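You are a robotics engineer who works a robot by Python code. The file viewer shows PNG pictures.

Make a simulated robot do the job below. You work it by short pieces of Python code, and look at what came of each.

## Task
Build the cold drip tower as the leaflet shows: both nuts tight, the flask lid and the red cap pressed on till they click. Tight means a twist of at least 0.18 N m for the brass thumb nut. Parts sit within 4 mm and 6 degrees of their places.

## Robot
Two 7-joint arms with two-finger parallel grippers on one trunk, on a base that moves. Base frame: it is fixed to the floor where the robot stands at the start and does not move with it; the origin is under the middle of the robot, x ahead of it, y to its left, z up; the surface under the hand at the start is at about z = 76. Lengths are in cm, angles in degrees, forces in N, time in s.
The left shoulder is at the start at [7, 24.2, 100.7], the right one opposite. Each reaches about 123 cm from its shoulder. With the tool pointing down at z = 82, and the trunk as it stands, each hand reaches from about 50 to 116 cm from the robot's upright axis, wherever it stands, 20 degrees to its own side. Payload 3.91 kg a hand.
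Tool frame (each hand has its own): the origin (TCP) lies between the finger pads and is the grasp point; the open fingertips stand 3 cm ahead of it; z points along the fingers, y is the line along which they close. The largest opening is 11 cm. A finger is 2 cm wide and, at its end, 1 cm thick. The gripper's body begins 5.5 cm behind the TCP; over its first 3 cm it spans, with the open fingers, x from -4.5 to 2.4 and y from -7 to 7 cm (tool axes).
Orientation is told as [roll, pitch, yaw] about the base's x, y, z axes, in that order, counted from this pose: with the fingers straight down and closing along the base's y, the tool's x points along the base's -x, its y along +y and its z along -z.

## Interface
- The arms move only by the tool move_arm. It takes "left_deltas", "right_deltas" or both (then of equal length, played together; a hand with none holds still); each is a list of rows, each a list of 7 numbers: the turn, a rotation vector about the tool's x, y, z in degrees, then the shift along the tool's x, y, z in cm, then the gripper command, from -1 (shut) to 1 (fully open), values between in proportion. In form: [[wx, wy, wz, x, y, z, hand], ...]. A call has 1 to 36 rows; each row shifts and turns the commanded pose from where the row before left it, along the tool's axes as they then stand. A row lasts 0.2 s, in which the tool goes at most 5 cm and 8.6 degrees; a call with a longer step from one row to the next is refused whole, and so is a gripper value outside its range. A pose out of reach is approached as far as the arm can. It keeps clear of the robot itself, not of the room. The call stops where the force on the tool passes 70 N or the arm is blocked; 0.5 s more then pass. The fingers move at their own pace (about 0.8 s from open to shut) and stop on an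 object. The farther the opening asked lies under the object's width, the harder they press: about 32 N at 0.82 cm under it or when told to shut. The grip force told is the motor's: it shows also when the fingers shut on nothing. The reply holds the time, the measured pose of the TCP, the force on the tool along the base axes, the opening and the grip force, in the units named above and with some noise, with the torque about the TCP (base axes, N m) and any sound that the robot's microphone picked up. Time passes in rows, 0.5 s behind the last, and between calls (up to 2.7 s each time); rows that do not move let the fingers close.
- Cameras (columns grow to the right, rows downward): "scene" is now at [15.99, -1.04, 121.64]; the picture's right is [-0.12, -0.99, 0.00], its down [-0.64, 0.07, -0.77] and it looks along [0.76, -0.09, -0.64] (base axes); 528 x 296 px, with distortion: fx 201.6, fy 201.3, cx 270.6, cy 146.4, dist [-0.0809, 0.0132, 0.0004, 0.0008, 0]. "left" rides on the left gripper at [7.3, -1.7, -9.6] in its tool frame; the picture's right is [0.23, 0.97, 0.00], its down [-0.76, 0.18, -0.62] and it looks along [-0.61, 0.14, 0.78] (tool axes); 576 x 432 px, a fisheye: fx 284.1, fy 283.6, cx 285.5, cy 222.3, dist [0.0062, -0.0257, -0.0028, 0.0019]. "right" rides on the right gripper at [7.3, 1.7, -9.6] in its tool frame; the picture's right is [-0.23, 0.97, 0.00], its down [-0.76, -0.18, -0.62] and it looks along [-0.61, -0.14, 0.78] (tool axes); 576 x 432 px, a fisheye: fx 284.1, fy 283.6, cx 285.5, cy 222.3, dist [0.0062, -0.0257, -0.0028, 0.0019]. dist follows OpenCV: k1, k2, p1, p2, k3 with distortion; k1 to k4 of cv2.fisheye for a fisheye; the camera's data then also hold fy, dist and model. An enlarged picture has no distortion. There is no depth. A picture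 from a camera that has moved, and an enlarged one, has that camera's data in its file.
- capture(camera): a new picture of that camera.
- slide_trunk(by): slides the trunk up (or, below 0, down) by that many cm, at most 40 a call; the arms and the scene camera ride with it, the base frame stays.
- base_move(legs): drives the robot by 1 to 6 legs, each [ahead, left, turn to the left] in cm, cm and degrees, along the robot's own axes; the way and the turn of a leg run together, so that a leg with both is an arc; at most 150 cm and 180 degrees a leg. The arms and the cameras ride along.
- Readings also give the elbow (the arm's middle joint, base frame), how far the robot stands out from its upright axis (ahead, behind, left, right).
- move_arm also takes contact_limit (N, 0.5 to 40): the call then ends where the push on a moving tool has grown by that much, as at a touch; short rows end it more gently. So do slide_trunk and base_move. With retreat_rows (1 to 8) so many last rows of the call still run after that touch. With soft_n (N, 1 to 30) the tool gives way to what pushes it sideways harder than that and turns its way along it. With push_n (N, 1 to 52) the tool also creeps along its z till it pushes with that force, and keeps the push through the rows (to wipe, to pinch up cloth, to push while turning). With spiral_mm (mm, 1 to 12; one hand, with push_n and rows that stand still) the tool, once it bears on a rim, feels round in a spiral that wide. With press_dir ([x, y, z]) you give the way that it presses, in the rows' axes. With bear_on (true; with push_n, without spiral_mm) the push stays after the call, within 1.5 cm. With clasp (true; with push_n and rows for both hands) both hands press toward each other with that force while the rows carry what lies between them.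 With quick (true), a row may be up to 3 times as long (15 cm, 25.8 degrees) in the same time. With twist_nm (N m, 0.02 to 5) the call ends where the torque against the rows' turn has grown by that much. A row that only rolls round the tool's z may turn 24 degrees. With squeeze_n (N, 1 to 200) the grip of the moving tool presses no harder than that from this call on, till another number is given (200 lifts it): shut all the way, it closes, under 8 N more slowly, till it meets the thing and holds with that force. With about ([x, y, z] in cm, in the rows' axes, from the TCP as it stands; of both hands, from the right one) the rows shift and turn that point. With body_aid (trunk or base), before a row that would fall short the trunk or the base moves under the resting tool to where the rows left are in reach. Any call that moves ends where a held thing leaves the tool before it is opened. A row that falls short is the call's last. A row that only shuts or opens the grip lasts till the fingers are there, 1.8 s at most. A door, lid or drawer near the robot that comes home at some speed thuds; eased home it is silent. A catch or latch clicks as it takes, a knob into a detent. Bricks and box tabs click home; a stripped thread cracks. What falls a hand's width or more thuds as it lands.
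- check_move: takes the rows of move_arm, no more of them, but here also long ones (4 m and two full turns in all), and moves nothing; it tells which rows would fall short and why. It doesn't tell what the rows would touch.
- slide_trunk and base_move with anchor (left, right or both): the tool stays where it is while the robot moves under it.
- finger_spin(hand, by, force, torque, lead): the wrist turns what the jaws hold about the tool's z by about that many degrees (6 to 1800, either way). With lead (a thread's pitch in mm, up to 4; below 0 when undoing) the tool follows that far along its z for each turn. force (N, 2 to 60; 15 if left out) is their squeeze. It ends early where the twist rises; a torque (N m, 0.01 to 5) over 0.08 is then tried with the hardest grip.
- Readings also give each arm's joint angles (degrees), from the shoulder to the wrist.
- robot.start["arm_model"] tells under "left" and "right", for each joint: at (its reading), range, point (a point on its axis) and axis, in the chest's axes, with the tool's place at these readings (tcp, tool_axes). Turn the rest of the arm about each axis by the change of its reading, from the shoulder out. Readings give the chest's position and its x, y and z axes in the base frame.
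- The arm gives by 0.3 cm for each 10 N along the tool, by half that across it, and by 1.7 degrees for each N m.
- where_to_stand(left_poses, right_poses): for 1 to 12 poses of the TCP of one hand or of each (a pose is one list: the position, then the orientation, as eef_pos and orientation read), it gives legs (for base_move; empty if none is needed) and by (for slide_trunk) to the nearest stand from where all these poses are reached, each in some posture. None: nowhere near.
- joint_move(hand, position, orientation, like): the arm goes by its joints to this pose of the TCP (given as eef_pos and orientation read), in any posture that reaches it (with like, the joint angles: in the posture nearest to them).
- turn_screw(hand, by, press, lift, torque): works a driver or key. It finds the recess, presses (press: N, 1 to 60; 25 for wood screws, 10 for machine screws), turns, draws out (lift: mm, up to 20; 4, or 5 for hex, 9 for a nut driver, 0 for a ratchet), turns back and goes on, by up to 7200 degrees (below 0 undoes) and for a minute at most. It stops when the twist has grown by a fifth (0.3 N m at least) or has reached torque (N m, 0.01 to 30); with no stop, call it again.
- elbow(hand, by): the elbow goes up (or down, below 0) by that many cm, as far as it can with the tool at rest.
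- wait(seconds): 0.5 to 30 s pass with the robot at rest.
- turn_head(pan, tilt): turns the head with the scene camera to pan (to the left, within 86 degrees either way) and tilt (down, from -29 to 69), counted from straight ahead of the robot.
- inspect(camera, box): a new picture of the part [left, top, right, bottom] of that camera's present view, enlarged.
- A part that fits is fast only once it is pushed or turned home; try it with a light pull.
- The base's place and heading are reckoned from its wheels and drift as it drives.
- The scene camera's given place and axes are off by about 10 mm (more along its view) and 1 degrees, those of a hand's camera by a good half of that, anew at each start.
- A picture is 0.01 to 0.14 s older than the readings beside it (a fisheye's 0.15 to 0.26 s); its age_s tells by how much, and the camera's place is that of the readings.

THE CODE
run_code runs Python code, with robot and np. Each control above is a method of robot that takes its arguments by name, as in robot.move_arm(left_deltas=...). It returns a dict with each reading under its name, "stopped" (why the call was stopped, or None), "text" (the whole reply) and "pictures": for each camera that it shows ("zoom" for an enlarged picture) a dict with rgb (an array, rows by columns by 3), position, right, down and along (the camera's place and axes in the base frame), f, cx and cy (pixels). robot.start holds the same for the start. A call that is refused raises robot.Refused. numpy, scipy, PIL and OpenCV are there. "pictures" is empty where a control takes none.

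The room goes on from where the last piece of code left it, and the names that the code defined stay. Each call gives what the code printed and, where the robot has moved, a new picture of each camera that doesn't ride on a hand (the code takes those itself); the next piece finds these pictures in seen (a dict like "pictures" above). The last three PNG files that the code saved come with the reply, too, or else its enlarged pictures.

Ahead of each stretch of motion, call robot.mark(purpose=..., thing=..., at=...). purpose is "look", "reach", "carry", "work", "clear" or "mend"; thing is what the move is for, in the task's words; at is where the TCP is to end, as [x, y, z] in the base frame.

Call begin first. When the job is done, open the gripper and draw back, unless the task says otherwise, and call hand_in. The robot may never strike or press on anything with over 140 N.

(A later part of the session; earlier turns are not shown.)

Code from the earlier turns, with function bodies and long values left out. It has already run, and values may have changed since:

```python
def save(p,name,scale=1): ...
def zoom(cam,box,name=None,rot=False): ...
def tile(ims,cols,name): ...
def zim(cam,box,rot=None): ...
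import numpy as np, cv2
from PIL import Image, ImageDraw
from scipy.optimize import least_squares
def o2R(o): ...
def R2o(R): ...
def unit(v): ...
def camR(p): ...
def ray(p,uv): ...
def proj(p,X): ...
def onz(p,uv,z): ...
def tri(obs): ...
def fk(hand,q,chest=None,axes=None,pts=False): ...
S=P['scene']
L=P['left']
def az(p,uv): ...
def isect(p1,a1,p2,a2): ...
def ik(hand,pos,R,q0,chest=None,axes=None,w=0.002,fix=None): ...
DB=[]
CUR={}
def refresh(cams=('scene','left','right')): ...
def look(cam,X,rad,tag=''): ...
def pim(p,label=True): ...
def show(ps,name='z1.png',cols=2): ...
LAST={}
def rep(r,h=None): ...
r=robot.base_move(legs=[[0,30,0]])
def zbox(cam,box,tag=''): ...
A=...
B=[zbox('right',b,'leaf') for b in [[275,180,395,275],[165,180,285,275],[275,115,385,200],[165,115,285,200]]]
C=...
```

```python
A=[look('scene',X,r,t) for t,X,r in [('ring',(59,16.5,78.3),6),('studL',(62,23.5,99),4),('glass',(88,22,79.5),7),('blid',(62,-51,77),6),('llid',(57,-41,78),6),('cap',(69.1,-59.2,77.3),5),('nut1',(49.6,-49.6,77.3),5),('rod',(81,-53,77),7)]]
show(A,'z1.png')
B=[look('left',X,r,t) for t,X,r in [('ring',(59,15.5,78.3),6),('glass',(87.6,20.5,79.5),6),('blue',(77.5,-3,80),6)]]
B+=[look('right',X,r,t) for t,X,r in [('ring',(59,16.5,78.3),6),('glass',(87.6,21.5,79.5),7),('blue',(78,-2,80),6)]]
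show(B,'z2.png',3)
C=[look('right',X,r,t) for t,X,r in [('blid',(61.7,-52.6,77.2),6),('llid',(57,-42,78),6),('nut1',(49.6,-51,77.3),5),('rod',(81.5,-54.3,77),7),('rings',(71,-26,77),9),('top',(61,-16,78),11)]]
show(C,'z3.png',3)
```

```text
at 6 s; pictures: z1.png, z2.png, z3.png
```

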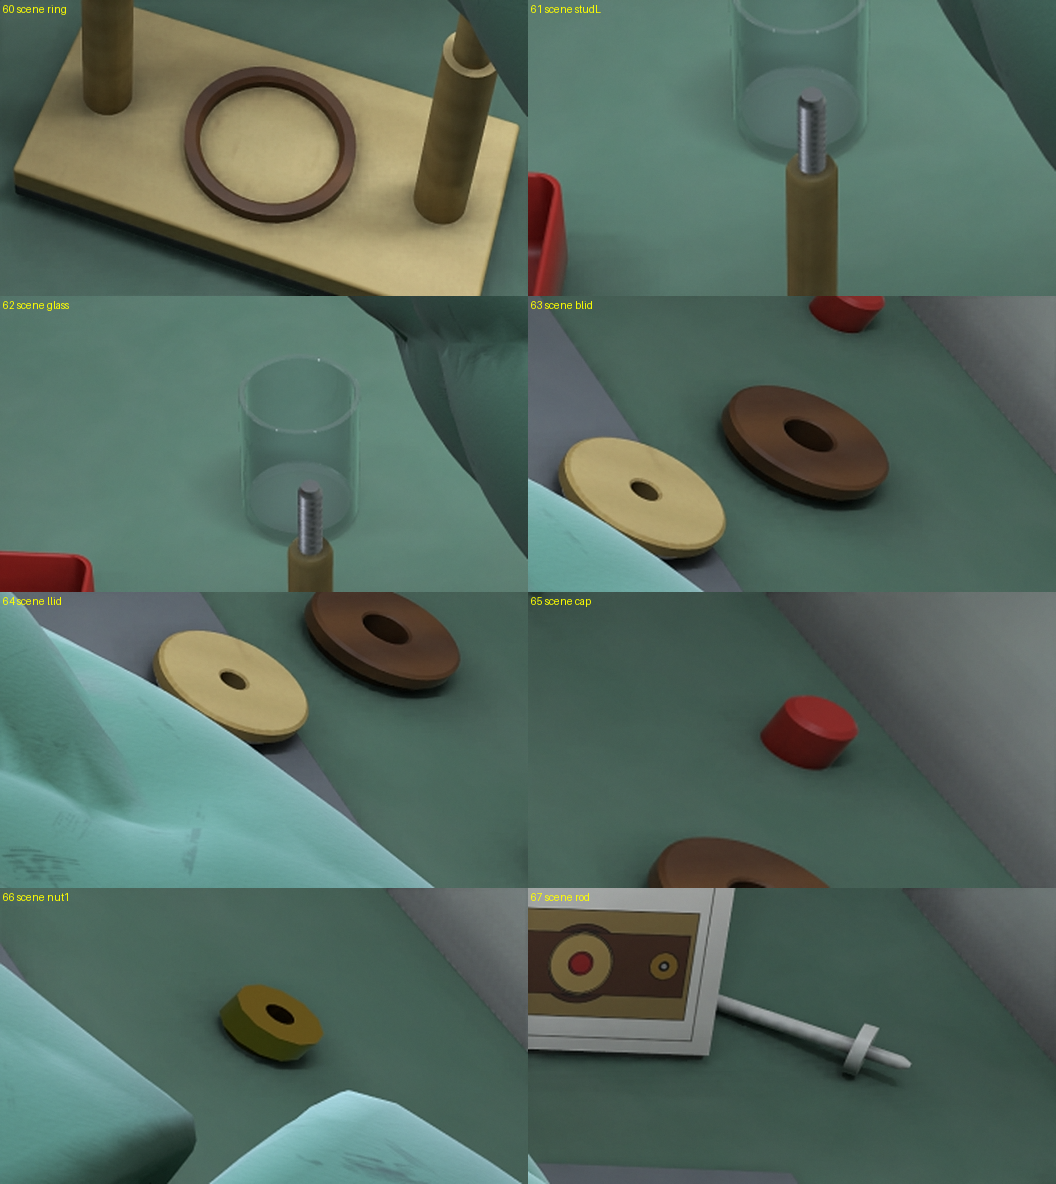

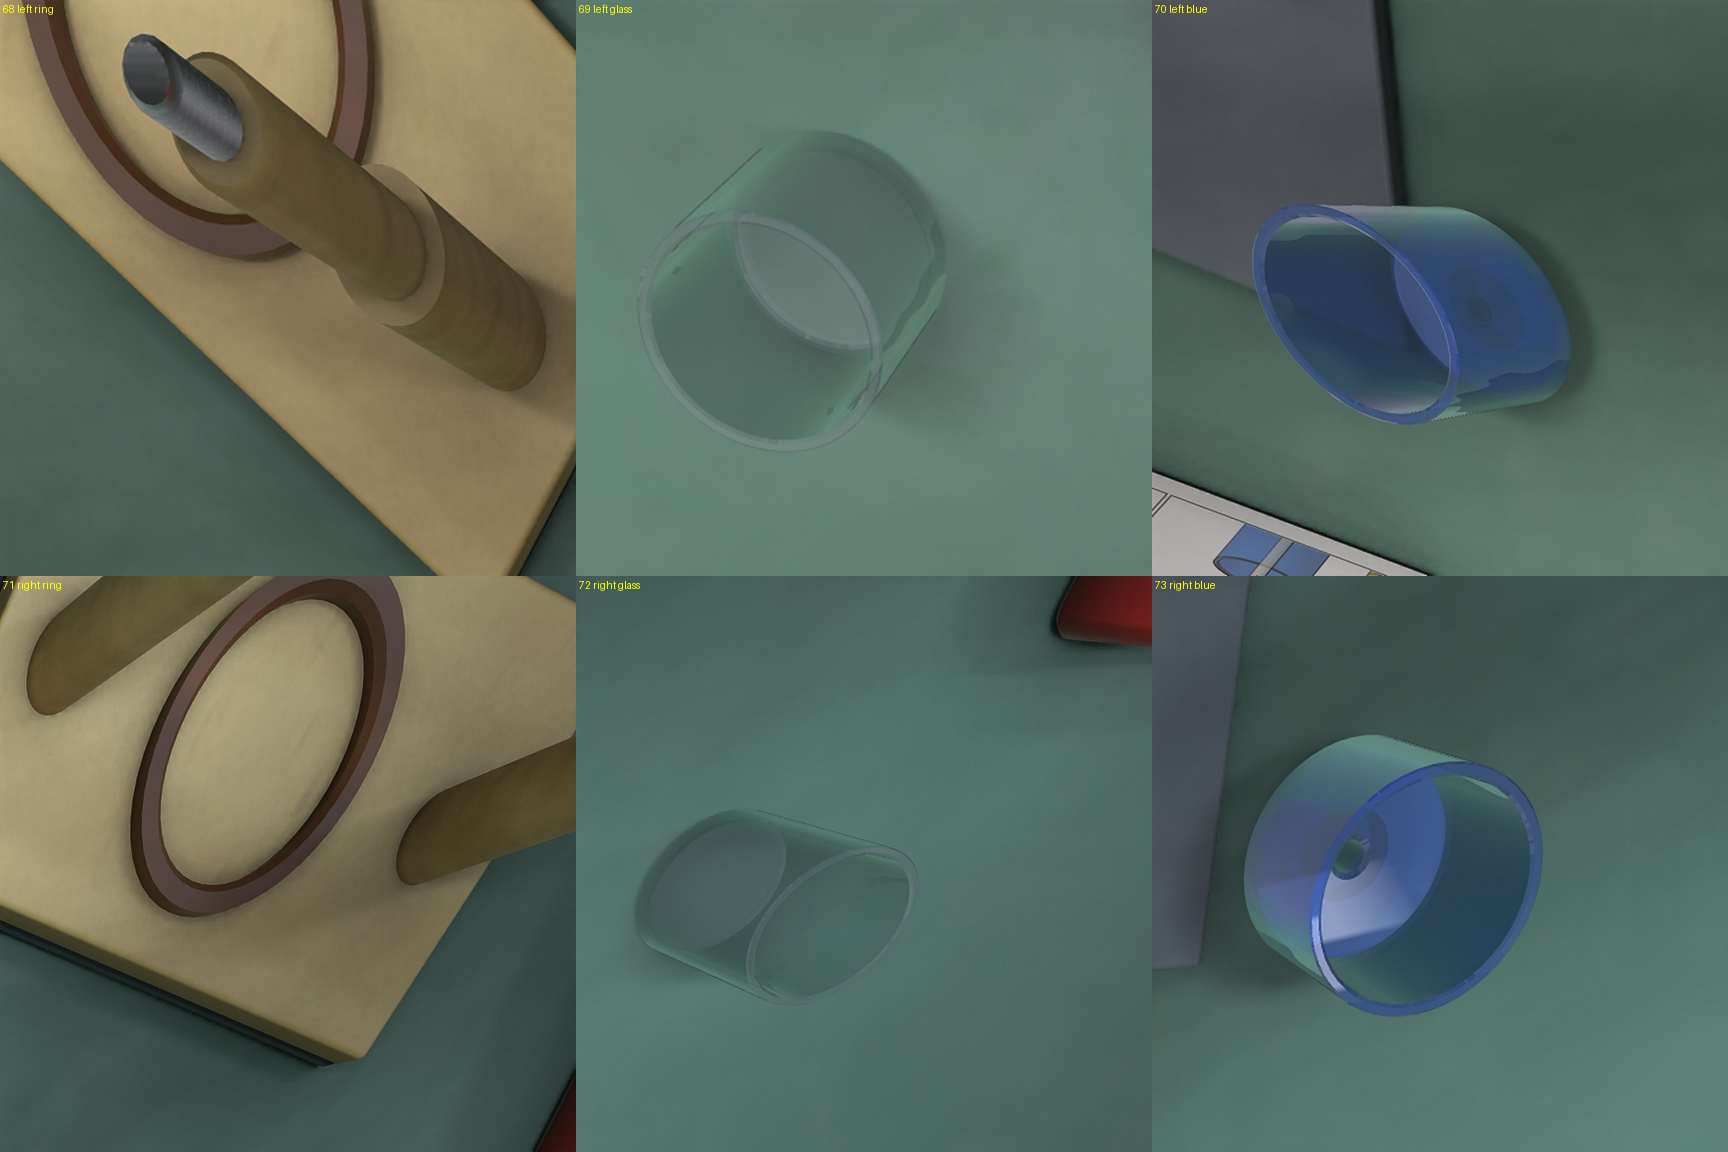

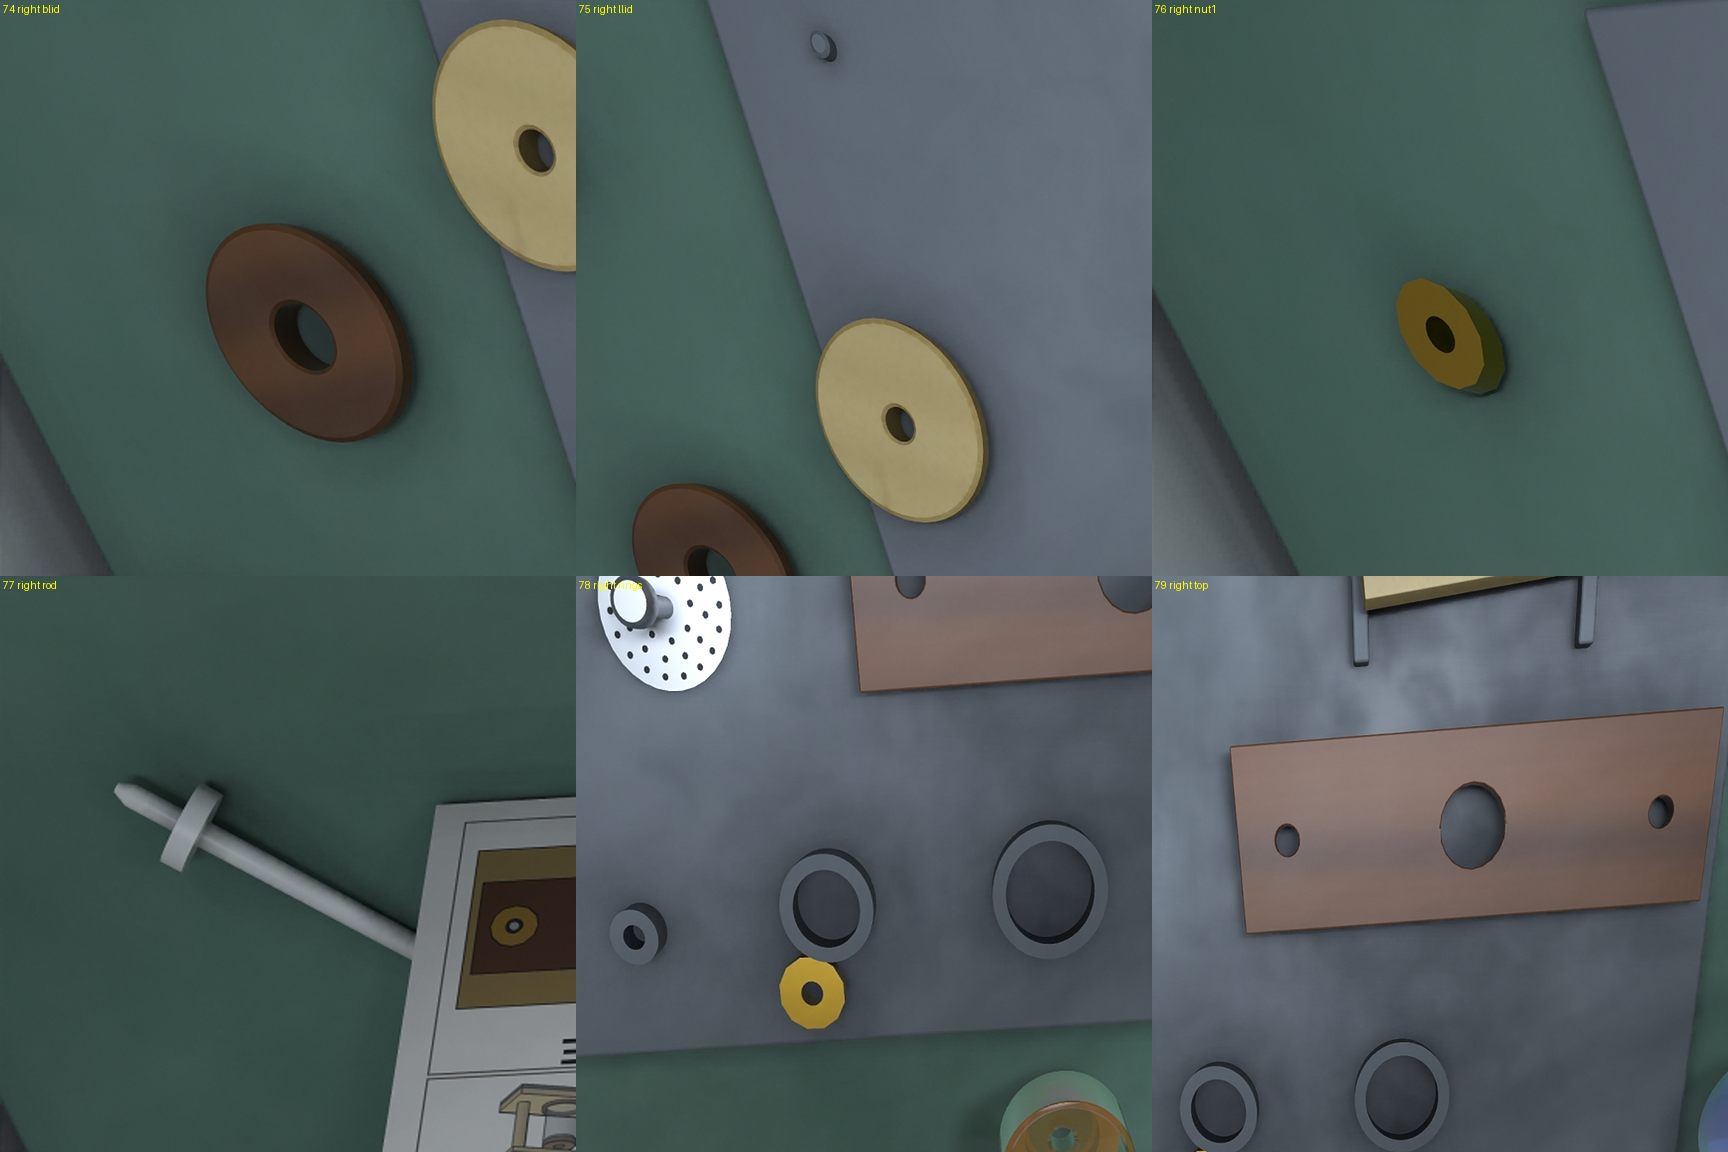

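```python
lib4=r'''
from scipy.sparse import lil_matrix
def mount(h):
    s=1 if h=='right' else -1; a=np.radians(13.15)*s; t=np.radians(38.56)
    rad=np.array([np.cos(a),np.sin(a),0]); right=np.array([-np.sin(a),np.cos(a),0])
    along=-np.sin(t)*rad+np.cos(t)*np.array([0,0,1]); down=np.cross(along,right)
    return np.array([7.3,1.7*s,-9.6]),np.stack([right,down,along],1)
def toolpose(p):
    m,M=mount(p['cam']); R=camR(p)@M.T
    return p['position']-R@m,R
CAL={'scene':np.zeros(6),'left':np.zeros(6),'right':np.zeros(6),'odo':np.zeros(3),'fing':np.array([1.0,0.0,3.0])}
NZ={}; PTS={}; CIR={}; OBS=[]; FOBS=[]
def rv(v): return cv2.Rodrigues(np.radians(np.array(v,float)))[0]
def cc(p,cal=None,nz=None):
    if isinstance(p,(int,np.integer)): p=DB[p]
    cal=cal or CAL; nz=NZ if nz is None else nz
    if '_R' not in p: p['_R']=camR(p)
    R=p['_R']; d=cal[p['cam']]+nz.get((p['cam'],p['stop']),0)
    o=p['position']+R@d[:3]; R=R@rv(d[3:])
    if p['stop']<=2:
        W=rv([0,0,cal['odo'][2]]); o=W@o+[cal['odo'][0],cal['odo'][1],0]; R=W@R
    q=dict(p); q.update(position=o,right=R[:,0],down=R[:,1],along=R[:,2],_Rc=R); return q
_camR0=camR
def camR(p):
    if '_Rc' in p: return p['_Rc']
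    M=np.stack([p['right'],p['down'],p['along']],1)
    U,S_,V=np.linalg.svd(M); return U@V
def intool(p,cal=None):
    # the picture with its camera placed in its own tool's frame
    if isinstance(p,(int,np.integer)): p=DB[p]
    cal=cal or CAL; m,M=mount(p['cam']); d=cal[p['cam']]; R=M@rv(d[3:])
    q=dict(p); q.update(position=m+M@d[:3],right=R[:,0],down=R[:,1],along=R[:,2],_Rc=R); return q
def px(i,uv,s=1):
    H,W=DB[i]['rgb'].shape[:2]; uv=np.array(uv,float)/s
    return uv%[W,H]
def click(i,s=1,**kw):
    for n,uv in kw.items(): OBS.append((i,'pt',n,px(i,uv,s)))
def circres(q,uv,c,n=None):
    # distance (px) of the points uv from the image of circle c=(x,y,z,r)
    n=np.array([0,0,1.]) if n is None else n
    d=ray(q,uv); t=((c[:3]-q['position'])@n)/(d@n); X=q['position']+d*t[:,None]-c[:3]
    e=X/np.linalg.norm(X,axis=1)[:,None]; Y=c[:3]+c[3]*e
    a=proj(q,Y); tg=proj(q,Y+0.01*np.cross(n,e))-a; tg/=np.linalg.norm(tg,axis=1)[:,None]
    return (uv-a)[:,0]*tg[:,1]-(uv-a)[:,1]*tg[:,0]
def ba(verbose=True,sp=0.05,sr=0.05):
    names=sorted({o[2] for o in OBS if o[1]=='pt'})
    names=[n for n in names if len({(DB[o[0]]['cam'],DB[o[0]]['stop']) for o in OBS if o[2]==n and o[1]=='pt'})>1]
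    for n in names:
        if n not in PTS: PTS[n]=tri([(cc(o[0]),o[3]) for o in OBS if o[2]==n and o[1]=='pt'])[0]
    obs=[o for o in OBS if o[1]=='circ' or o[2] in names]
    cn=sorted({o[2] for o in obs if o[1]=='circ'})
    keys=sorted({(DB[o[0]]['cam'],DB[o[0]]['stop']) for o in obs})
    ix={};x0=[]
    def add(k,v): ix[k]=slice(len(x0),len(x0)+len(v)); x0.extend(v)
    for k in CAL: add(k,CAL[k])
    for k in keys: add(k,NZ.get(k,np.zeros(6)))
    npri=len(x0)
    for n in names: add('pt'+n,PTS[n])
    for n in cn: add('circ'+n,CIR[n])
    sig=np.r_[[1,1,1.5,1,1,1],[.5,.5,.8,.6,.6,.6]*2,[1.5,1.5,1],[.05,.1,.03],[sp,sp,sp,sr,sr,sr]*len(keys)]
    mu=np.zeros(npri); mu[ix['fing']]=[1,0,3]
    def f(x,split=False):
        cal={k:x[ix[k]] for k in CAL}; nz={k:x[ix[k]] for k in keys}; Q={}; out=[]
        for i,t,n,uv in obs:
            if i not in Q: Q[i]=cc(i,cal,nz)
            q=Q[i]
            if t=='pt': out.append((proj(q,x[ix['pt'+n]])[0]-uv)/1.2)
            else: out.append(circres(q,uv,x[ix['circ'+n]])/(0.6*np.sqrt(len(uv)/4)))
        for i,sx,sy,w,uv in FOBS:
            a,e,zt=cal['fing']; out.append((proj(intool(i,cal),[sx*a,sy*(w/2+e),zt])[0]-uv)/2.5)
        if split: return out
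        return np.concatenate(out+[(x[:npri]-mu)/sig])
    x0=np.array(x0); o=f(x0,True); Sp=lil_matrix((len(f(x0)),len(x0)),dtype=int); r=0
    for ob,e in zip(obs+FOBS,o):
        p=DB[ob[0]]
        ks=[p['cam'],'fing'] if len(ob)==5 else [p['cam'],'odo',(p['cam'],p['stop']),ob[1]+ob[2]]
        for k in ks: Sp[r:r+len(e),ix[k]]=1
        r+=len(e)
    for k in range(npri): Sp[r+k,k]=1
    from scipy.optimize._numdiff import approx_derivative,group_columns
    Sp=Sp.tocsc(); g=group_columns(Sp)
    jac=lambda x: approx_derivative(f,x,method='2-point',abs_step=1e-5,sparsity=(Sp,g)).toarray()
    x=x0.copy()
    for it in range(15):
        e=f(x); J=jac(x); w=1/np.sqrt(1+(e/2)**2); w[-npri:]=1
        H=J.T@(J*w[:,None]); dx=-np.linalg.solve(H+1e-6*np.eye(len(x)),J.T@(w*e)); x+=dx
        if np.abs(dx).max()<2e-4: break
    sd=np.sqrt(np.diag(np.linalg.inv(H+1e-6*np.eye(len(x)))))
    for k in CAL: CAL[k]=x[ix[k]]
    for k in keys: NZ[k]=x[ix[k]]
    for n in names: PTS[n]=x[ix['pt'+n]]
    for n in cn: CIR[n]=x[ix['circ'+n]]
    e=f(x); print('rms',np.sqrt((e[:-npri]**2).mean()).round(2),'prior rms',np.sqrt((e[-npri:]**2).mean()).round(2))
    for ob,e in zip(obs+FOBS,f(x,True)):
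        if np.linalg.norm(e)>3: print('  big',ob[:3],np.linalg.norm(e).round(1),e[:2])
    for k in CAL: print(k,CAL[k],'+-',sd[ix[k]])
    if verbose:
        for n in names:
            if verbose is True or n in verbose: print(n,PTS[n],sd[ix['pt'+n]])
        for n in cn:
            if verbose is True or n in verbose: print(n,CIR[n],sd[ix['circ'+n]])
'''
exec(lib4)
click(4,studL=(792,86));click(5,studR=(249,386));click(8,studR=(838,677))
click(11,blid=(269,440));click(13,nut1=(271,726));click(12,cap=(809,430))
click(10,midL=(639,153),midR=(944,139),midC=(791,147),topL=(757,5))
click(14,leafBR=(666,768),leafN=(606,658),rodtip=(899,771))
s=1932/2304
click(22,s,socket=(1135,818),nut2=(1245,892),bigring=(1359,906),topC=(1387,786));click(17,s,studL=(829,400))
click(23,s,blid=(1704,667));click(24,s,cap=(247,1236));click(25,s,rodtip=(567,1102),leafBR=(921,1120))
click(26,s,socket=(1004,1297),nut2=(1104,1339),bigring=(1310,1262),topR=(1359,988));click(27,s,leafBL=(1845,1290));click(29,s,leafBR=(497,1664),leafN=(593,1771))
click(33,midL=(486,163));click(35,midL=(121,495),midC=(192,493),midR=(264,490),topL=(177,412),topC=(241,414),topR=(307,418),bigring=(265,357),matBL=(163,334))
click(37,studL=(562,367));click(38,socket=(671,258),nut2=(788,351),bigring=(935,369),topR=(867,152),topC=(996,220),topL=(1114,283),midC=(1116,43),leafN=(661,498))
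click(39,llid=(429,631),blid=(260,747),cap=(163,932),leafBR=(378,1059),leafN=(421,1105),rodtip=(258,1050))
click(40,socket=(658,956),nut2=(740,989),bigring=(882,930),topR=(873,745),topC=(997,735),topL=(1123,725),matBL=(1023,998),leafBL=(970,1114))
click(61,studL=(811,95));click(62,studL=(309,486));click(63,blid=(808,434),llid=(645,490));click(64,blid=(386,628),llid=(233,680));click(65,cap=(820,718));click(66,nut1=(280,1014))
click(67,leafBR=(709,1054),leafN=(664,966),rodtip=(910,1064));click(49,leafN=(887,736),leafBR=(932,824));click(44,leafTL=(59,36));click(45,leafTR=(1018,71))
click(68,studL=(146,69));click(54,nut2=(105,59),bigring=(253,79),leafBL=(500,337));click(55,leafTL=(837,473),leafBL=(1149,59))
click(50,leafTL=(553,459));click(52,leafBL=(465,127));click(53,leafBR=(68,201))
click(74,blid=(303,337),llid=(534,150));click(75,llid=(899,423));click(76,nut1=(1440,334));click(77,leafBR=(436,805),leafN=(514,926),rodtip=(116,788))
click(78,socket=(634,937),nut2=(812,993),bigring=(1049,891));click(79,topR=(1287,840),topC=(1473,825),topL=(1661,811),bigring=(1402,1097));click(73,matBL=(1199,965))
# base corners (top face)
click(3,baseBL=(142,8));click(33,baseBL=(205,52),baseBR=(426,130),baseFL=(121,158),baseFR=(357,253));click(37,baseBR=(1,148),baseBL=(281,488),baseFL=(446,303));click(60,baseBR=(519,124),baseFL=(13,172));click(71,baseBL=(363,1058));click(18,s,baseFL=(1106,183))
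for i,sy,a,b in [(56,-1,(481,162),(494,377)),(57,1,(184,96),(72,305)),(58,-1,(437,105),(544,294)),(59,1,(80,146),(80,368))]:
    FOBS.append((i,1,sy,11.02,np.array(a,float)));FOBS.append((i,-1,sy,11.02,np.array(b,float)))
ba()
for k,v in NZ.items(): print(k,v)
```

```text
rms 7.66 prior rms 0.52
  big (38, 'pt', 'leafN') 116.4 [-109.47  -39.7 ]
scene [ 0.97 -0.96 -0.29 -0.71  0.02  0.07] +- [0.12 0.19 0.2  0.15 0.09 0.07]
left [0.56 0.1  0.93 0.51 0.04 0.5 ] +- [0.03 0.05 0.2  0.15 0.09 0.07]
right [ 0.34 -0.14  0.15  0.16 -0.09 -0.02] +- [0.03 0.05 0.21 0.15 0.1  0.07]
odo [-0.1  -0.65 -0.06] +- [0.07 0.09 0.05]
fing [0.96 0.   3.  ] +- [0.02 0.08 0.03]
baseBL [67.7  21.75 77.96] [0.16 0.08 0.24]
baseBR [58.58  4.15 77.94] [0.16 0.08 0.24]
baseFL [58.98 26.39 77.74] [0.16 0.07 0.24]
bigring [ 71.85 -19.09  78.31] [0.16 0.08 0.23]
blid [ 61.53 -52.98  77.45] [0.17 0.11 0.23]
cap [ 69.01 -61.74  77.45] [0.18 0.13 0.23]
leafBL [87.27 -8.11 76.39] [0.17 0.09 0.24]
leafBR [ 80.05 -49.42  76.44] [0.18 0.11 0.23]
leafN [ 82.83 -47.01  80.19] [0.18 0.11 0.23]
leafTL [102.21 -10.68 102.2 ] [0.16 0.08 0.22]
llid [ 59.13 -42.95  78.22] [0.17 0.1  0.23]
matBL [78.99 -6.75 76.71] [0.17 0.09 0.28]
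midC [54.39 -7.75 78.35] [0.16 0.09 0.24]
midL [55.43 -0.29 77.71] [0.36 0.09 0.48]
midR [ 53.68 -15.2   78.72] [0.47 0.18 0.59]
nut1 [ 49.54 -52.02  77.5 ] [0.17 0.12 0.23]
nut2 [ 73.09 -28.9   78.3 ] [0.17 0.09 0.23]
rodtip [ 77.2  -57.65  77.53] [0.18 0.12 0.23]
socket [ 69.65 -34.93  78.53] [0.17 0.1  0.23]
studL [ 62.34  21.92 100.75] [0.12 0.05 0.21]
topC [ 63.26 -14.53  78.74] [0.16 0.08 0.24]
topL [64.55 -7.15 78.68] [0.16 0.08 0.23]
topR [ 61.97 -21.92  78.61] [0.16 0.09 0.23]
('left', 1) [ 0.   -0.01  0.01  0.01  0.02 -0.02]
('left', 2) [ 0.04  0.02 -0.08 -0.   -0.03  0.01]
('left', 3) [-0.02  0.    0.03 -0.    0.    0.03]
('right', 1) [-0.    0.05 -0.03 -0.01  0.04 -0.02]
('right', 2) [ 0.01 -0.03  0.04  0.01 -0.05  0.02]
('right', 3) [-0.01 -0.03  0.04  0.    0.   -0.01]
('scene', 1) [ 0.02 -0.    0.01 -0.    0.03  0.02]
('scene', 2) [ 0.   -0.02  0.    0.03  0.01  0.01]
('scene', 3) [-0.02  0.02 -0.01 -0.02 -0.04 -0.03]
at 6 s; pictures: none, as the robot has not moved
```

```python
OBS[:]=[o for o in OBS if not(o[0]==38 and o[2]=='leafN')]
lib5=r'''
from scipy.ndimage import map_coordinates, gaussian_filter
def circpts(c,ang,n=None):
    if n is None: a,b=np.array([1.,0,0]),np.array([0,1.,0])
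    else:
        a=np.array([1.,0,0]) if abs(n[0])<0.9 else np.array([0,1.,0]); a=unit(a-(a@n)*n); b=np.cross(n,a)
    return np.array(c[:3])+c[3]*(np.outer(np.cos(ang),a)+np.outer(np.sin(ang),b))
def grads(p,s=1.0):
    im=np.sqrt(p['rgb'].astype(float)+4)*20
    return gaussian_filter(im,(s,s,0),order=(0,1,0)),gaussian_filter(im,(s,s,0),order=(1,0,0))
def gmag(G,uv,nr,pol=0):
    sh=uv.shape[:-1]; co=[uv[...,1].ravel(),uv[...,0].ravel()]; nr=np.broadcast_to(nr,uv.shape).reshape(-1,2)
    g=np.stack([map_coordinates(G[0][...,k],co,order=1)*nr[:,0]+map_coordinates(G[1][...,k],co,order=1)*nr[:,1] for k in range(3)],1)
    m=np.linalg.norm(g,axis=1)
    if pol: m=m*(g.sum(1)*pol>0)
    return m.reshape(sh)
def findcirc(q,c,n=None,sh=5,dr=3,arc=None,pol=0,N=120,thr=1.5,w=1.5):
    # arc: (centre deg relative to the direction toward the camera, half width) or list of those; pol=+1: brighter outside
    c=np.array(c,float); ang=np.linspace(0,2*np.pi,N,endpoint=False)
    if arc is not None:
        X=circpts(c,ang,n); a0=ang[np.argmin(np.linalg.norm(X-q['position'],axis=1))]
        arcs=[arc] if np.isscalar(arc[0]) else arc; m=np.zeros(N,bool)
        for ac,hw in arcs: m|=np.abs((np.degrees(ang-a0)-ac+180)%360-180)<=hw
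        ang=ang[m]
    uv=proj(q,circpts(c,ang,n)); tg=proj(q,circpts(c,ang+0.01,n))-uv; tg/=np.linalg.norm(tg,axis=1)[:,None]
    nr=np.c_[tg[:,1],-tg[:,0]]
    if ((uv-proj(q,c[:3]))*nr).sum()<0: nr=-nr
    H,W=q['rgb'].shape[:2]; ok=(uv[:,0]>4)&(uv[:,0]<W-5)&(uv[:,1]>4)&(uv[:,1]<H-5); uv,nr=uv[ok],nr[ok]
    if len(uv)<6: return np.zeros((0,2))
    G=grads(q); r=np.arange(-sh,sh+.1,1.); D=np.array([(a,b,k) for a in r for b in r for k in np.arange(-dr,dr+.1,1.)])
    U=uv[None]+D[:,None,:2]+D[:,None,2:]*nr[None]
    sc=np.sqrt(gmag(G,U,nr[None],pol)).mean(1); uv=U[sc.argmax()]
    t=np.arange(-w,w+.01,.125); m=gmag(G,uv[None]+t[:,None,None]*nr[None],nr[None],pol); k=m.argmax(0)
    ok=(k>0)&(k<len(t)-1)&(m.max(0)>thr)
    return (uv+t[k][:,None]*nr)[ok]
def overlay(q,circs=(),pts=(),lines=(),n=None,sc=1,crop=None,gain=1):
    im=Image.fromarray(np.clip(q['rgb']*float(gain),0,255).astype(np.uint8))
    if sc!=1: im=im.resize((int(im.width*sc),int(im.height*sc)),Image.BICUBIC)
    d=ImageDraw.Draw(im); T=lambda uv:(np.array(uv)+.5)*sc-.5
    for c in circs:
        for u in T(proj(q,circpts(c,np.linspace(0,2*np.pi,90),n))): d.point((round(u[0]),round(u[1])),fill=(255,0,255))
    for P_ in pts:
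        for u in T(np.array(P_).reshape(-1,2)): d.point((round(u[0]),round(u[1])),fill=(0,255,0))
    for l in lines:
        l=np.array(l,float); X=np.concatenate([np.linspace(l[k],l[k+1],40) for k in range(len(l)-1)])
        for u in T(proj(q,X)): d.point((round(u[0]),round(u[1])),fill=(255,255,0))
    if crop is not None: im=im.crop(tuple(int(v*sc) for v in crop)); d=ImageDraw.Draw(im)
    d.text((3,3),'%d %s %s'%(q['id'],q['cam'],q['tag']),fill=(255,255,0))
    return im
def fitcirc(obs,c0,n=None,fix=()):
    c0=np.array(c0,float); fr=[k for k in range(4) if k not in fix]
    def g(x): c=c0.copy(); c[fr]=x; return c
    s=least_squares(lambda x:np.concatenate([circres(q,uv,g(x),n) for q,uv in obs]),c0[fr],loss='soft_l1',f_scale=.5)
    c=g(s.x); return c,[round(float(np.median(np.abs(circres(q,uv,c,n)))),2) for q,uv in obs]
def addcirc(name,ids,**kw):
    out=[]
    for i in ids:
        i=i if isinstance(i,int) else i['id']
        OBS[:]=[o for o in OBS if not(o[0]==i and o[1]=='circ' and o[2]==name)]
        uv=findcirc(cc(i),CIR[name],**kw)
        if len(uv)>8: OBS.append((i,'circ',name,uv))
        out.append(overlay(cc(i),[],[uv]))
    return out
'''
exec(lib5)
ba(False)
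g=tri([(cc(69),px(69,(760,332))),(cc(72),px(72,(833,926))),(cc(62),px(62,(300,394))),(cc(5),px(5,(203,393)))]); print(g)
print(np.linalg.norm(onz(cc(69),px(69,(638,305)),g[0][2])-g[0]))
rg=tri([(cc(3),(267,152)),(cc(37),(236,222)),(cc(60),(270,141))]); print(rg)
print(np.linalg.norm(onz(cc(37),[(318,195),(307,195),(300,195)],rg[0][2])-rg[0],axis=1))
CIR['glassrim']=np.r_[g[0],2.5]; CIR['ringo']=np.r_[rg[0],3.2]
sl=tri([(cc(6),px(6,(825,461))),(cc(18),px(18,(1137,278),1932/2304)),(cc(68),(389,245))]); print(sl)
sr=tri([(cc(7),px(7,(278,765))),(cc(60),(469,54)),(cc(33),(340,96))]); print(sr, np.linalg.norm(sl[0]-sr[0]),(sl[0]+sr[0])/2)
show([overlay(cc(i),[CIR['glassrim'],CIR['ringo'],np.r_[sl[0],1],np.r_[sr[0],1]]) for i in [69,72,19,37,71,16]],'z1.png',3)
```

```text
rms 0.47 prior rms 0.48
scene [ 0.92 -0.89 -0.31 -0.65  0.06  0.07] +- [0.12 0.19 0.2  0.15 0.09 0.07]
left [0.54 0.1  0.91 0.48 0.12 0.49] +- [0.03 0.05 0.2  0.15 0.09 0.07]
right [ 0.36 -0.15  0.13  0.13 -0.15 -0.01] +- [0.03 0.05 0.21 0.15 0.1  0.07]
odo [-0.09 -0.67 -0.06] +- [0.07 0.09 0.05]
fing [0.96 0.01 3.  ] +- [0.02 0.08 0.03]
(array([86.97, 19.53, 83.22]), [0.047, 0.045, 0.033, 0.025])
2.8615265388138775
(array([58.64, 15.23, 78.59]), [0.013, 0.034, 0.032])
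[3.63 3.16 2.85]
(array([62.29, 21.93, 88.25]), [0.031, 0.044, 0.03])
(array([55.34,  8.66, 88.23]), [0.074, 0.055, 0.11]) 14.986352004351307 [58.81 15.29 88.24]
at 6 s; pictures: z1.png
```

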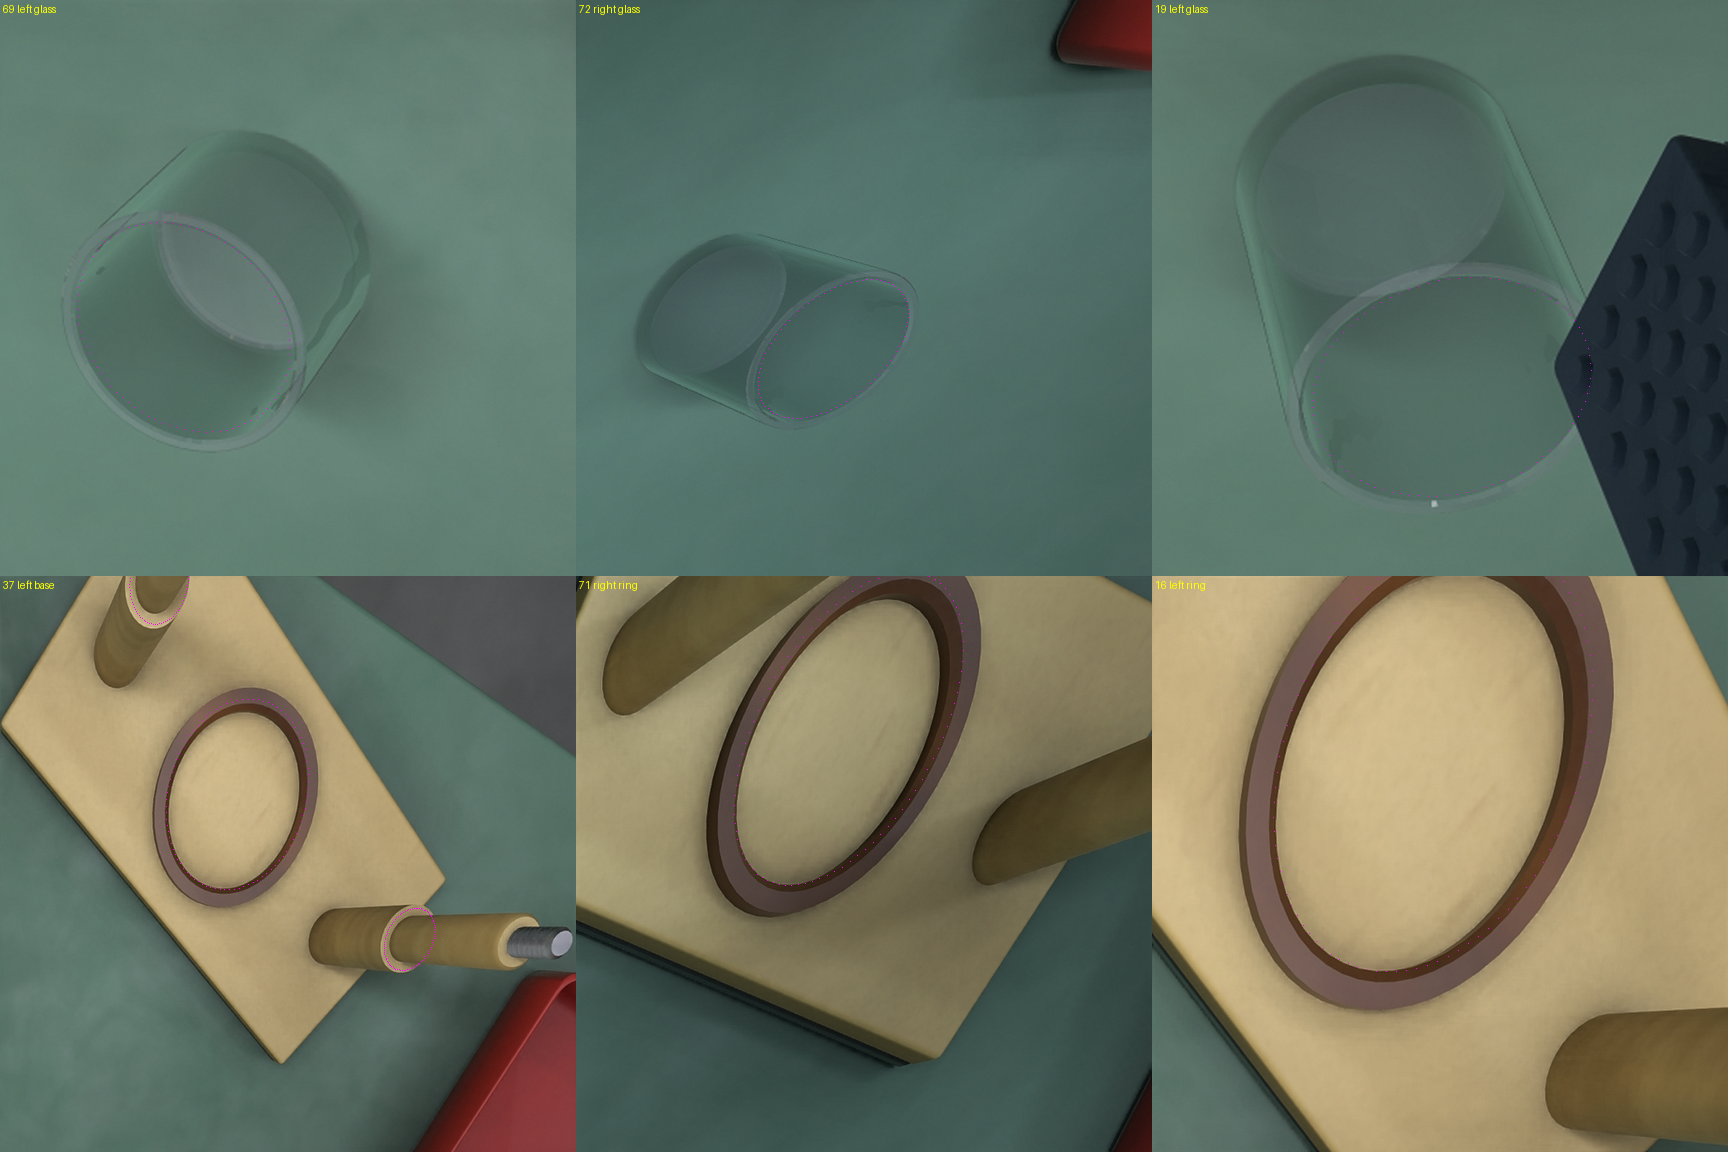

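```python
src=lib4[lib4.index('def ba('):]
src=src.replace("        if split: return out\n","        for ks,fn in CONS: out.append(np.atleast_1d(fn(*[x[ix[k]] for k in ks])))\n        if split: return out\n")
src=src.replace("    for k in range(npri): Sp[r+k,k]=1","    for (ks,fn),e in zip(CONS,o[len(obs)+len(FOBS):]):\n        for k in ks: Sp[r:r+len(e),ix[k]]=1\n        r+=len(e)\n    for k in range(npri): Sp[r+k,k]=1")
CONS=[]; BASRC=src; exec(src)
src=lib5[lib5.index('def overlay('):lib5.index('def fitcirc')]
src=src.replace("d.point((round(u[0]),round(u[1])),fill=(255,0,255))","dot(d,u,(255,255,255))").replace("d.point((round(u[0]),round(u[1])),fill=(0,255,0))","dot(d,u,(0,255,0))").replace("d.point((round(u[0]),round(u[1])),fill=(255,255,0))","dot(d,u,(255,255,0))").replace("np.pi,90)","np.pi,49)")
def dot(d,u,c):
    x,y=round(u[0]),round(u[1])
    if abs(x)<5000 and abs(y)<5000: d.point([(x,y),(x+1,y),(x-1,y),(x,y+1),(x,y-1)],fill=c)
exec(src)
CIR['glassrim']=np.array([86.97,19.53,83.22,2.85]); CIR['ringo']=np.array([58.72,15.25,78.5,3.63]); CIR['ringb']=np.array([58.72,15.25,77.9,3.63])
CIR['shL']=np.array([62.29,21.93,88.25,1.1]);CIR['shR']=np.array([55.34,8.66,88.23,1.1])
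ims=addcirc('glassrim',[69,72,19,62,5],thr=0.6,pol=-1,sh=4,dr=2)
ims+=addcirc('ringo',[3,33,60,37,71,16],arc=(180,75),pol=1,sh=8,dr=2)
ims+=addcirc('ringb',[3,33,60,37,71,16],arc=(0,75),pol=1,sh=8,dr=2)[3:]
ims+=addcirc('shL',[6,18,37,68],arc=(0,110),sh=4,dr=3)
ims+=addcirc('shR',[7,60,33],arc=(0,110),sh=4,dr=3)
show(ims[:9],'z1.png',3);show(ims[9:],'z2.png',3)
def tie(a,b,idx=(0,1),s=0.005): CONS.append(([a,b],lambda u,v:(u[list(idx)]-v[list(idx)])/s))
tie('circringo','circringb',(0,1,3)); tie('circshL','ptstudL'); tie('circshL','circshR',(2,3))
CONS.append((['circringo','circshL','circshR'],lambda c,a,b:(c[:2]-(a[:2]+b[:2])/2)/0.005))
tie('ptbaseBL','ptbaseBR',(2,),.02);tie('ptbaseBL','ptbaseFL',(2,),.02);tie('pttopL','pttopR',(2,),.02);tie('ptleafBL','ptleafBR',(2,),.02)
ba()
```

```text
rms 0.27 prior rms 0.51
  big (72, 'circ', 'glassrim') 4.0 [0.12 0.12]
scene [ 1.01 -0.82 -0.14 -0.58 -0.01  0.07] +- [0.09 0.12 0.18 0.05 0.06 0.05]
left [0.53 0.07 0.93 0.36 0.15 0.46] +- [0.02 0.04 0.2  0.05 0.06 0.05]
right [ 0.33 -0.2   0.16 -0.07 -0.03  0.03] +- [0.02 0.04 0.21 0.07 0.06 0.05]
odo [-0.03 -0.65 -0.05] +- [0.05 0.07 0.04]
fing [ 0.96 -0.    3.  ] +- [0.02 0.08 0.03]
baseBL [67.9  21.81 77.87] [0.12 0.06 0.22]
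baseBR [58.77  4.16 77.87] [0.11 0.06 0.22]
baseFL [59.12 26.37 77.86] [0.11 0.06 0.22]
bigring [ 72.07 -19.05  78.26] [0.12 0.06 0.22]
blid [ 61.75 -52.96  77.39] [0.13 0.09 0.22]
cap [ 69.22 -61.71  77.4 ] [0.14 0.1  0.22]
leafBL [87.5  -8.07 76.42] [0.13 0.06 0.22]
leafBR [ 80.27 -49.4   76.42] [0.14 0.09 0.22]
leafN [ 83.   -46.99  80.22] [0.14 0.09 0.22]
leafTL [102.38 -10.65 102.23] [0.15 0.07 0.2 ]
llid [ 59.34 -42.93  78.15] [0.13 0.08 0.22]
matBL [79.22 -6.71 76.69] [0.13 0.08 0.27]
midC [54.6  -7.74 78.24] [0.12 0.07 0.23]
midL [55.58 -0.3  77.67] [0.31 0.07 0.44]
midR [ 53.86 -15.2   78.65] [0.44 0.16 0.57]
nut1 [ 49.76 -52.    77.41] [0.13 0.1  0.22]
nut2 [ 73.31 -28.86  78.24] [0.13 0.07 0.22]
rodtip [ 77.42 -57.63  77.5 ] [0.15 0.1  0.22]
socket [ 69.88 -34.89  78.42] [0.13 0.07 0.22]
studL [ 62.41  21.91 100.74] [0.11 0.04 0.2 ]
topC [ 63.47 -14.5   78.64] [0.12 0.06 0.23]
topL [64.76 -7.11 78.56] [0.12 0.06 0.22]
topR [ 62.2  -21.89  78.55] [0.12 0.07 0.22]
glassrim [87.16 19.56 83.24  2.87] [0.13 0.05 0.21 0.01]
ringb [58.95 15.27 78.04  3.7 ] [0.11 0.05 0.21 0.01]
ringo [58.95 15.27 78.6   3.7 ] [0.11 0.05 0.21 0.01]
shL [62.41 21.91 88.29  1.1 ] [0.11 0.04 0.21 0.  ]
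shR [55.49  8.63 88.29  1.1 ] [0.11 0.05 0.21 0.01]
at 6 s; pictures: z1.png
```

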